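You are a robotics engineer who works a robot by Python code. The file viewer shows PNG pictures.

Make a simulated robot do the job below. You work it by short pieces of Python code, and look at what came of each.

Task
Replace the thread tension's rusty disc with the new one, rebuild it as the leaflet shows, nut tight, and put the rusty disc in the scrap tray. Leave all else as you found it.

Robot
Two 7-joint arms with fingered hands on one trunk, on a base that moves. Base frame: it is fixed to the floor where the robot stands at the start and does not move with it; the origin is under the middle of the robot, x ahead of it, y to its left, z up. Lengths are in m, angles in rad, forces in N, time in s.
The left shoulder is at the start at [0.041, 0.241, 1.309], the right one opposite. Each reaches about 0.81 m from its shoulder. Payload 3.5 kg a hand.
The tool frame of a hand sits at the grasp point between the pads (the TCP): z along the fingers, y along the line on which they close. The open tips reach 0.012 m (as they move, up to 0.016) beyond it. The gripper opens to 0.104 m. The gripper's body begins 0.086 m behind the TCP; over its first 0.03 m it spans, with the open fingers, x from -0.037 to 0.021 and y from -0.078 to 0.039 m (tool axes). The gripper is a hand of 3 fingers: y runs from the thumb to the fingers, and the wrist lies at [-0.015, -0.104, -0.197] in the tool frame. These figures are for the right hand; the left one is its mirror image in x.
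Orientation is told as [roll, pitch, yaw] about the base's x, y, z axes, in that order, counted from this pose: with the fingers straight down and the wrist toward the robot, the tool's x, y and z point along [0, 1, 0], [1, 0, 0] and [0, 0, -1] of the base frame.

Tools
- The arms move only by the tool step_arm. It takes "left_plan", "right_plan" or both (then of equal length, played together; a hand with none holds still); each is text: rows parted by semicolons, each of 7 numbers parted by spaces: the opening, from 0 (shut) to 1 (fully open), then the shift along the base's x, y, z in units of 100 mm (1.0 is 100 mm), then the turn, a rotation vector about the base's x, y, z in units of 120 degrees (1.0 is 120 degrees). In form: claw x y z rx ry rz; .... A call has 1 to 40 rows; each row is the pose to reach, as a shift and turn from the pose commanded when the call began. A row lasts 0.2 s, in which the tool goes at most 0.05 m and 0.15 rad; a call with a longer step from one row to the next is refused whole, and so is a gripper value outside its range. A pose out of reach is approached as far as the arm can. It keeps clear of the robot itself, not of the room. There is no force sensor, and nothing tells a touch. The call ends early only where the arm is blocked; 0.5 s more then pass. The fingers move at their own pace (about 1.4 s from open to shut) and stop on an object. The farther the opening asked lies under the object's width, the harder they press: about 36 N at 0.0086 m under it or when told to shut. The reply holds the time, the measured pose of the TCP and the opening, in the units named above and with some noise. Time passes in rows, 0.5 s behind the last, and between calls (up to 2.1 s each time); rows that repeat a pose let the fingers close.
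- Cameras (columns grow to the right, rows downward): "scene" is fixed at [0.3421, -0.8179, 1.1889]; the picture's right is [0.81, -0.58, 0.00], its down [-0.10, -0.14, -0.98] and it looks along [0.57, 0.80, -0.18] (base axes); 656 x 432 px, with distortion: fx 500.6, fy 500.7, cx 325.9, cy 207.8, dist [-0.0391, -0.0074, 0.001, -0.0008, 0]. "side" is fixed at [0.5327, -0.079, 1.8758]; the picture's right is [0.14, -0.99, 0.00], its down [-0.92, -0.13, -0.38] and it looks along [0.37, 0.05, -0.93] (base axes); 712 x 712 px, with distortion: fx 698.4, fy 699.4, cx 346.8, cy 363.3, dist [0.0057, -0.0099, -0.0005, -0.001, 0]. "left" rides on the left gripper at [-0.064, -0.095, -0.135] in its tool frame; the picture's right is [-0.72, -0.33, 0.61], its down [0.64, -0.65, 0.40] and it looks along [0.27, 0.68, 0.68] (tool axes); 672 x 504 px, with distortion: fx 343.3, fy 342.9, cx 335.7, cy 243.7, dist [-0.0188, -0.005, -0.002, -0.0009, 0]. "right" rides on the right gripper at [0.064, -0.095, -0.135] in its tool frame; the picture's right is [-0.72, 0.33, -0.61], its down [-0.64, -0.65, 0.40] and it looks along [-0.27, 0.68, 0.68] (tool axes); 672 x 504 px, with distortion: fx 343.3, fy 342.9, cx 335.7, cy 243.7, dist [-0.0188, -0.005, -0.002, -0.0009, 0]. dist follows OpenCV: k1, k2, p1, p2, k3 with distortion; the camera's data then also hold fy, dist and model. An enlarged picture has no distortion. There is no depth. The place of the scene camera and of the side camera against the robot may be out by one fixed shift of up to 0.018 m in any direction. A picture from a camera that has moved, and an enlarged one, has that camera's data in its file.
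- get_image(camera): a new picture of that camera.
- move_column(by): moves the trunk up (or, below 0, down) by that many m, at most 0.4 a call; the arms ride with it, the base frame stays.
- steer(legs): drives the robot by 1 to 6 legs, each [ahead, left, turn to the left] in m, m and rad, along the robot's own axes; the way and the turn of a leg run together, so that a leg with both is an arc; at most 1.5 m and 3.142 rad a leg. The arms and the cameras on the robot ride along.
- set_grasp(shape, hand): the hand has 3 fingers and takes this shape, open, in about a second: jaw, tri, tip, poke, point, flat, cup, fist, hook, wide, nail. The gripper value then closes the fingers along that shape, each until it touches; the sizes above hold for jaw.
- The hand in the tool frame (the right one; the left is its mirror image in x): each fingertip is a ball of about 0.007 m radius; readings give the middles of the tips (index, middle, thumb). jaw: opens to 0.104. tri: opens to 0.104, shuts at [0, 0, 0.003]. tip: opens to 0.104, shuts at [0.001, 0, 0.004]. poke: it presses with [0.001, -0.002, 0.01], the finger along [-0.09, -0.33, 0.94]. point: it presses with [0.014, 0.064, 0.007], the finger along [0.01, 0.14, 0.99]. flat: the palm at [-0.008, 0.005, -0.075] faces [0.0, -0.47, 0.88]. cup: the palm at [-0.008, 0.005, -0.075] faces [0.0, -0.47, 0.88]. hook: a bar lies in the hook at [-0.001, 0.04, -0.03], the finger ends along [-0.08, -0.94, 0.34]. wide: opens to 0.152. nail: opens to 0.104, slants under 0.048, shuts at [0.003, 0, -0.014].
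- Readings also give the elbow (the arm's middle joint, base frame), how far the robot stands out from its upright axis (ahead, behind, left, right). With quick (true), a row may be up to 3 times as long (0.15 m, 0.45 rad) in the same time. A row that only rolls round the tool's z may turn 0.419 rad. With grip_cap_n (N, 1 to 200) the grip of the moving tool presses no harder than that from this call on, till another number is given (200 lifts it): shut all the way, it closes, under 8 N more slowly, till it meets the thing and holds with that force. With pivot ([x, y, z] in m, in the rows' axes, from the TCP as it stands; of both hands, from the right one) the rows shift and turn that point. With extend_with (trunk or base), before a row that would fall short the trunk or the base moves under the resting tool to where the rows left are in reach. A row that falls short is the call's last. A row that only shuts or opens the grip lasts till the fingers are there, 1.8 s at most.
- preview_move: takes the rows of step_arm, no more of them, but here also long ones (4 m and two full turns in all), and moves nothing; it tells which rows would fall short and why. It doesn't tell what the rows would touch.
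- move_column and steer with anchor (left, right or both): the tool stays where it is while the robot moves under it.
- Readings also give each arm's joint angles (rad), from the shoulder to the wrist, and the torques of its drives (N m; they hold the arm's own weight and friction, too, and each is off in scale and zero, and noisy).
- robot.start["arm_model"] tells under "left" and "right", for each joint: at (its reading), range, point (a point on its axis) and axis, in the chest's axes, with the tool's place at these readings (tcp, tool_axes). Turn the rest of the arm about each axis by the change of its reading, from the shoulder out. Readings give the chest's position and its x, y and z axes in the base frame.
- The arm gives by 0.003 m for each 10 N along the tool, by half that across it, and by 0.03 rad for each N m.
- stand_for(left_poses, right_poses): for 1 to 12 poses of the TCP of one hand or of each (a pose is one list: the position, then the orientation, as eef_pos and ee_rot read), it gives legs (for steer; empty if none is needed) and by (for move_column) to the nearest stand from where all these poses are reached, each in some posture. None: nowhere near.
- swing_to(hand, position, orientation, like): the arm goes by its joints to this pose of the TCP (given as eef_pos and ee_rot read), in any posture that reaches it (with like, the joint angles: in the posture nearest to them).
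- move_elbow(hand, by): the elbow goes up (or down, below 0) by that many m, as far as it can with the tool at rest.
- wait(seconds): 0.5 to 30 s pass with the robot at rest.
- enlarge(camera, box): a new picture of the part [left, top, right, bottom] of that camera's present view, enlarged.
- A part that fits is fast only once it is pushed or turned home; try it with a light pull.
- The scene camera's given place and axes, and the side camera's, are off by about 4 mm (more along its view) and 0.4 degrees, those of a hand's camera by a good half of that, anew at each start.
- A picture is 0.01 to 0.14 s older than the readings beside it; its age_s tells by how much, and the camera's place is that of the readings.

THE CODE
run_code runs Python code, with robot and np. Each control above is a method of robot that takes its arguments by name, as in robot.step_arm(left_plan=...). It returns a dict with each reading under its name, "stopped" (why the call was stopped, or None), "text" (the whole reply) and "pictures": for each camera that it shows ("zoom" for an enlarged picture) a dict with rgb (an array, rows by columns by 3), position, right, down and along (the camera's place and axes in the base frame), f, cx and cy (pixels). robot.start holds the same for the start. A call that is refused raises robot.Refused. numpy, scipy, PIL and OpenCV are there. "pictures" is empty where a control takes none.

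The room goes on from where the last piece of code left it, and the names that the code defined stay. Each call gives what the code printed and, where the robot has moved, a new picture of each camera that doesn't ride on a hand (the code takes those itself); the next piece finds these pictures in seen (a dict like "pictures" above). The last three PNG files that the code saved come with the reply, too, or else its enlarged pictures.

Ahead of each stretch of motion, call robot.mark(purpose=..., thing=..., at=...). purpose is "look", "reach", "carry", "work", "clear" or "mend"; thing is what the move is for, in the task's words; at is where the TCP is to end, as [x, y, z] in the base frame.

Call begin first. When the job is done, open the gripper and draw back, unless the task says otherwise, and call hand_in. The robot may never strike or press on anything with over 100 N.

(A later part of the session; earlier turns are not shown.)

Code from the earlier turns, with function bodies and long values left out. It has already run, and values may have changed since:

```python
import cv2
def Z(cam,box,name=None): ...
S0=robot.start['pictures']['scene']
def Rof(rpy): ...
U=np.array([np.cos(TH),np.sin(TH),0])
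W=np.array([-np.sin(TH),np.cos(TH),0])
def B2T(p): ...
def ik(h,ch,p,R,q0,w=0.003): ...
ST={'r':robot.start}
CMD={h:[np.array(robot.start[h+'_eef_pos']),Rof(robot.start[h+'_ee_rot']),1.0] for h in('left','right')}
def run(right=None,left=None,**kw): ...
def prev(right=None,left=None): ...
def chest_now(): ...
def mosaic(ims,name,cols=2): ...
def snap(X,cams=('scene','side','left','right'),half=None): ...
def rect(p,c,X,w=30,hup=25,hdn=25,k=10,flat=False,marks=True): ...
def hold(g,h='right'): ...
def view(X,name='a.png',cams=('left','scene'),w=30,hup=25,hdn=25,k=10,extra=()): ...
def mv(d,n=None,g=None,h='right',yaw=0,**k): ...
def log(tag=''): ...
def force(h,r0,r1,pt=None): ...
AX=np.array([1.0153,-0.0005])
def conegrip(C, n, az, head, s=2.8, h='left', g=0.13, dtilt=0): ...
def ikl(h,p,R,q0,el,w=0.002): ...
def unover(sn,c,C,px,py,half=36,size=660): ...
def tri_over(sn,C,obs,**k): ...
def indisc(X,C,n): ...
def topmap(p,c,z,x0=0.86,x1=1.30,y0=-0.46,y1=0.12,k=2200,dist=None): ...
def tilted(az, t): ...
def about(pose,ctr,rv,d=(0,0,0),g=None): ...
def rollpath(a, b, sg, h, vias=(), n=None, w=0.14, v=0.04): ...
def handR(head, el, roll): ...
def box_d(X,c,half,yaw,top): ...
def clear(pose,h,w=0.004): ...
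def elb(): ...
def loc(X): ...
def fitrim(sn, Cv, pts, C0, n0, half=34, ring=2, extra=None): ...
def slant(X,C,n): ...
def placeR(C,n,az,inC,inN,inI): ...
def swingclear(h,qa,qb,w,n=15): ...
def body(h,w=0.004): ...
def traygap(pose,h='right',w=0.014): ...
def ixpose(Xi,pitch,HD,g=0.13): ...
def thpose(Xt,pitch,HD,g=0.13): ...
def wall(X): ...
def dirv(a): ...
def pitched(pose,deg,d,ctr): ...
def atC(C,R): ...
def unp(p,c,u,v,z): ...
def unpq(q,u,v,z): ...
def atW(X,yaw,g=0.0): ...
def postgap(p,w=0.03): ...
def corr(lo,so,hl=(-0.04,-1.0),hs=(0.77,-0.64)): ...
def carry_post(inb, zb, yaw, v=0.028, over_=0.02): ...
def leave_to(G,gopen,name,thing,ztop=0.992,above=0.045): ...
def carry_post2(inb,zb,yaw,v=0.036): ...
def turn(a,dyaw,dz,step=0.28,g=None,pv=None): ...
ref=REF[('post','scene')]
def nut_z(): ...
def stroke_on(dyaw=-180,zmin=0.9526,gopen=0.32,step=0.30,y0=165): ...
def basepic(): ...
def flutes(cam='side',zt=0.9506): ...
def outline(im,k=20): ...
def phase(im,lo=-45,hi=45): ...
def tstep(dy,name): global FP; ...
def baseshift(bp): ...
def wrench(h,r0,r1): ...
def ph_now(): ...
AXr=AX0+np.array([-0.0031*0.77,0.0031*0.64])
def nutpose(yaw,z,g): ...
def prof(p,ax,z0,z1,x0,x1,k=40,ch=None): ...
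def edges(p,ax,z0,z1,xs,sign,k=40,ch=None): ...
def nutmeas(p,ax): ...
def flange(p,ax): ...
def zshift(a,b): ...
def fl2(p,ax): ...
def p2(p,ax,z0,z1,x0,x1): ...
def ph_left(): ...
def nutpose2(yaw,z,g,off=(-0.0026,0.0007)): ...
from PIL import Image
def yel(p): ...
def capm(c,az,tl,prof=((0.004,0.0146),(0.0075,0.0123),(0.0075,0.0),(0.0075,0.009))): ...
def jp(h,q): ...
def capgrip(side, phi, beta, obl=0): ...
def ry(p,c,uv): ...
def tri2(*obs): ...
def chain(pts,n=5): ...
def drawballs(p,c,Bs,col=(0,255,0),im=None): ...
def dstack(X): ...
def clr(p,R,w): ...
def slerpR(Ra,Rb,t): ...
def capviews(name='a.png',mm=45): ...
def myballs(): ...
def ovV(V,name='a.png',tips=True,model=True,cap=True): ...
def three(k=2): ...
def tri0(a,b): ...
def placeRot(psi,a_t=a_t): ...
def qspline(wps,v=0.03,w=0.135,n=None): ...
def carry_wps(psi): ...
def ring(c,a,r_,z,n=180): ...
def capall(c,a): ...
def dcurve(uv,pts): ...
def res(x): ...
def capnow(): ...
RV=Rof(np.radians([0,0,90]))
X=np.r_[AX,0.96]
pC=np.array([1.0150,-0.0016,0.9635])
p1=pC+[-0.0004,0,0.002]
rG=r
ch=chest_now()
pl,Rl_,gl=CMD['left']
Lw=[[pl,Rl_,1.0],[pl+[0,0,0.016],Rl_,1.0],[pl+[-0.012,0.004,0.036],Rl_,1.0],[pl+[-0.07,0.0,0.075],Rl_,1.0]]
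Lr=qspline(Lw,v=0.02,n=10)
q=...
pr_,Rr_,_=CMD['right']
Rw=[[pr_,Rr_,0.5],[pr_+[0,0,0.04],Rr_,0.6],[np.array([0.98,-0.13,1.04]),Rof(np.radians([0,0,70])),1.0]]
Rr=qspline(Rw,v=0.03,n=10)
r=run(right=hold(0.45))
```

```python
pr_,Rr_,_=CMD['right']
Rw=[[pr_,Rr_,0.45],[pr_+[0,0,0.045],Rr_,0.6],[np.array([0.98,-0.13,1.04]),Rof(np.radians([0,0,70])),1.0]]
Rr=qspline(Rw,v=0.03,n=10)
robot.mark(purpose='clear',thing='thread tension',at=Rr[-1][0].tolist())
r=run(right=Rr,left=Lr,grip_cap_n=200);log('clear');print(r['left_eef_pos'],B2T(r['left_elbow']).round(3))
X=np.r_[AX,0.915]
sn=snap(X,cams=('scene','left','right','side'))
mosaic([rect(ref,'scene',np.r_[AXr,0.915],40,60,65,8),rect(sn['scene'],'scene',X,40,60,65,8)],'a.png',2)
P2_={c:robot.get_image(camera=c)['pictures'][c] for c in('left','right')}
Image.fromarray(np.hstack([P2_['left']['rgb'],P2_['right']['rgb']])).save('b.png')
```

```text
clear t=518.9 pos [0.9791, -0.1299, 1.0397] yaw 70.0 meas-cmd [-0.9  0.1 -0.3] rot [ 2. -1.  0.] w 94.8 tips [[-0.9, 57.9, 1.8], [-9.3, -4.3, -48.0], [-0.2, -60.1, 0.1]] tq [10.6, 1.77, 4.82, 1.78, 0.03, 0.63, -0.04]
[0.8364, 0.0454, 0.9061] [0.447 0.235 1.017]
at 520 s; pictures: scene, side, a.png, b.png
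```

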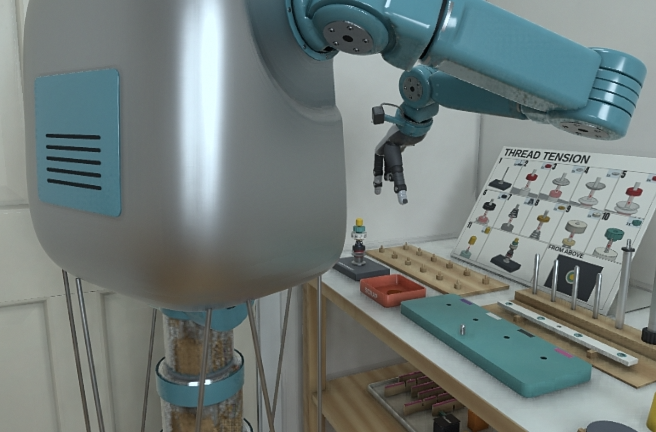

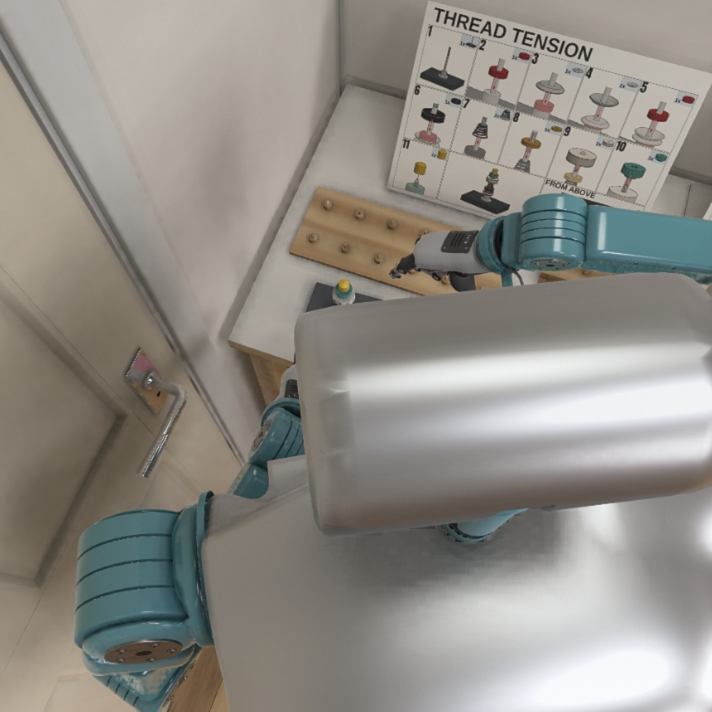

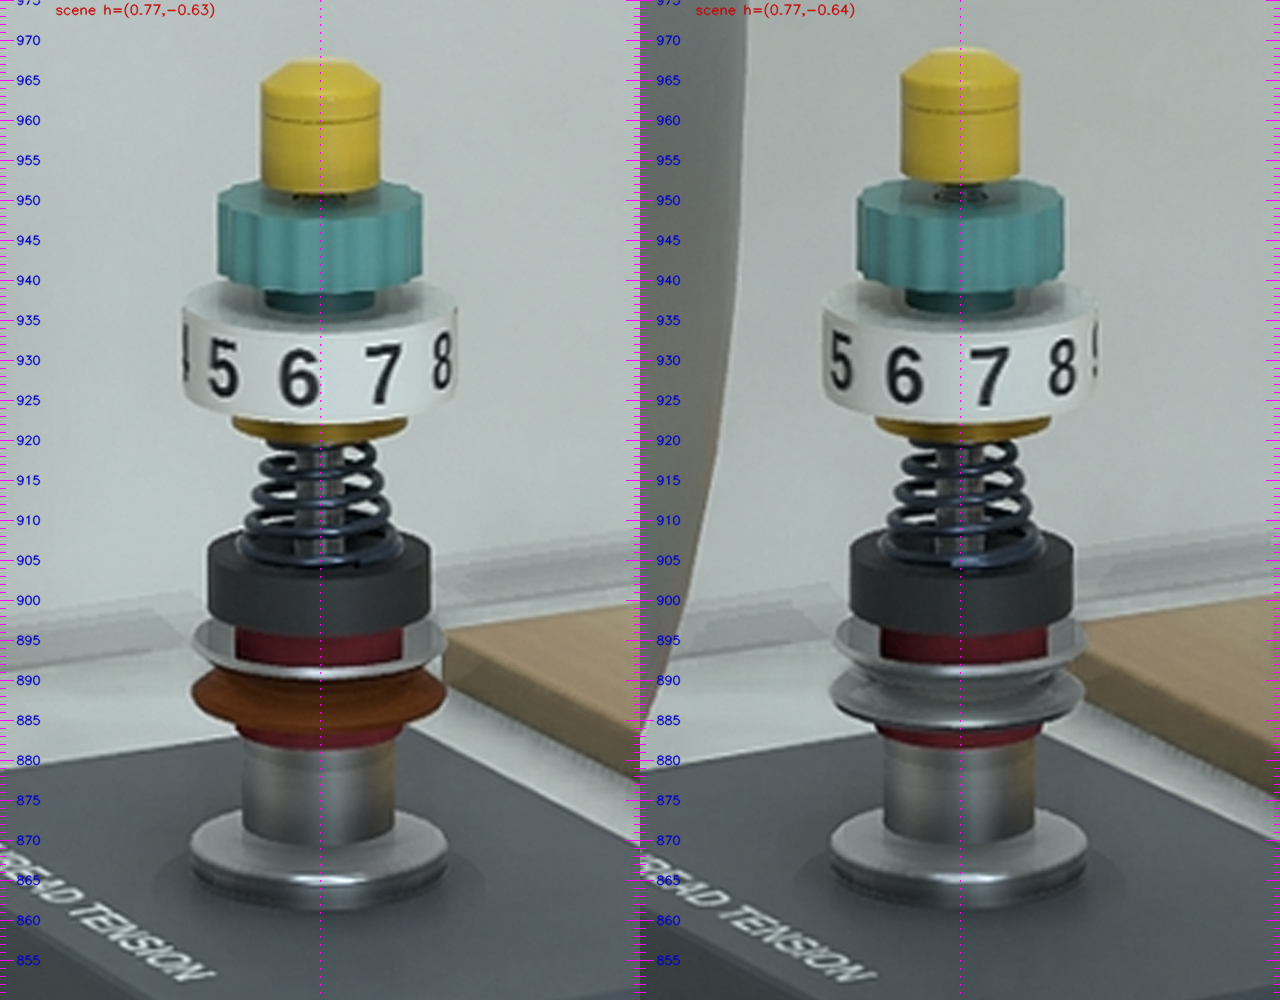

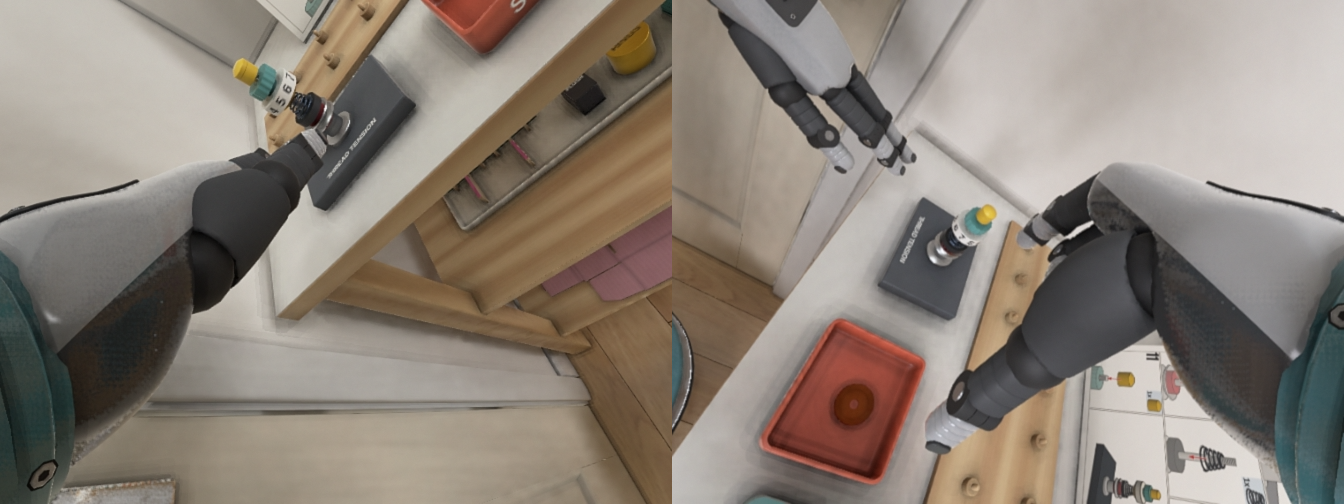

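```python
a=Z('side',[385,10,555,210]);b=Z('side',[530,40,700,240])
mosaic([cv2.resize(x['rgb'],None,fx=1.3,fy=1.3,interpolation=cv2.INTER_CUBIC) for x in(a,b)],'a.png',2)
s=robot.get_image(camera='scene')['pictures']['scene']
k=lambda p:cv2.resize(p['rgb'][130:432,290:656],None,fx=2.2,fy=2.2,interpolation=cv2.INTER_CUBIC)
Image.fromarray(np.hstack([k(S0),k(s)])).save('b.png')
```

```text
at 523 s; pictures: a.png, b.png
```

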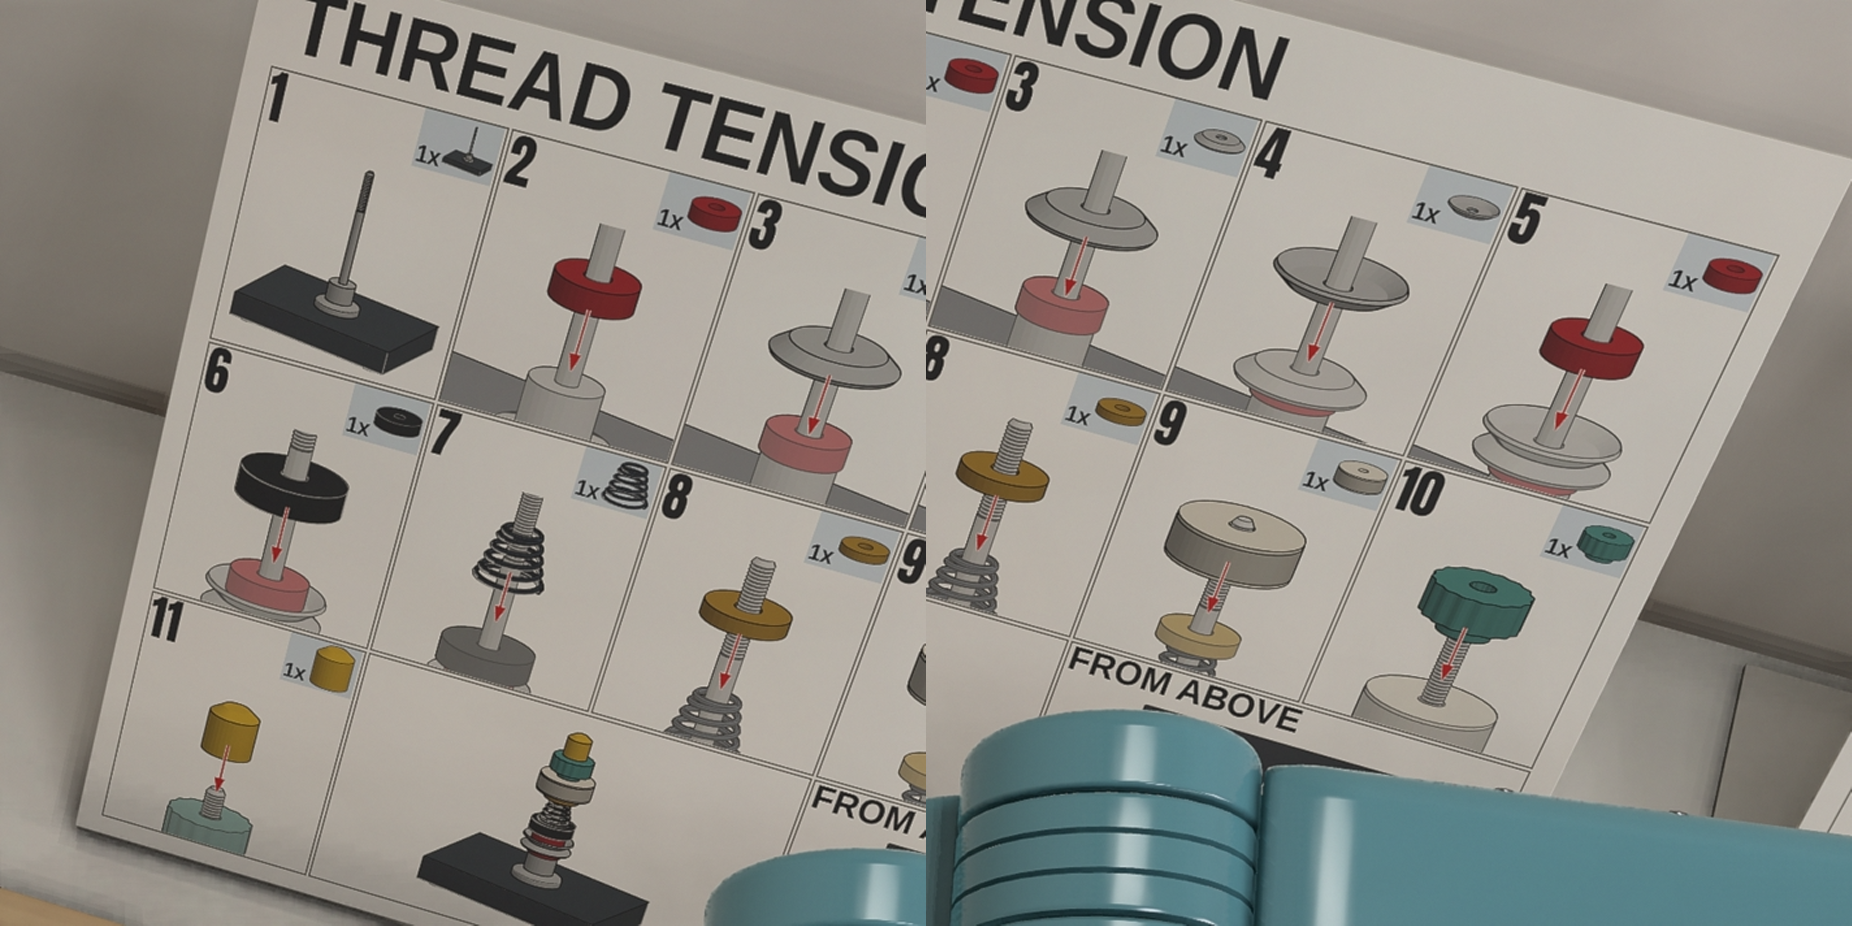

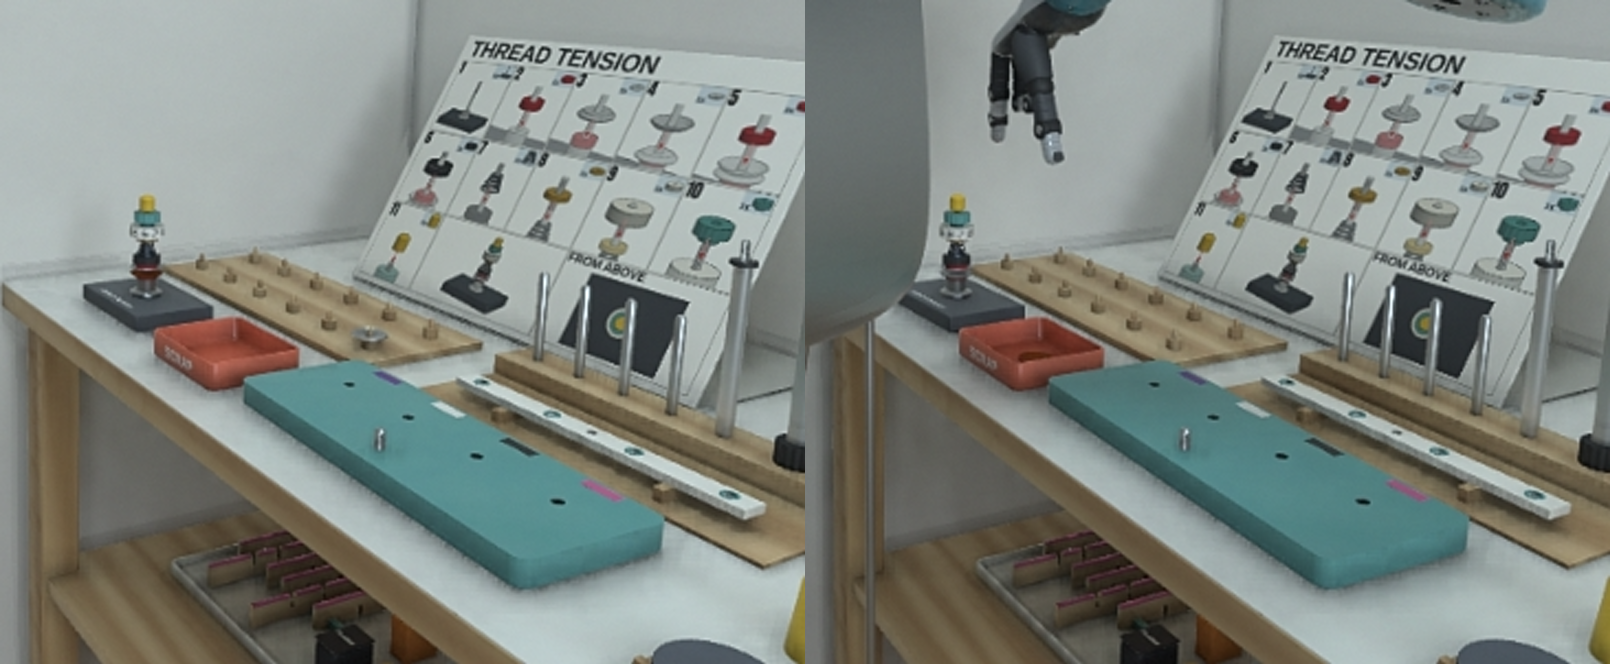

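Request:
hand_in()

```text
Handed in.
```

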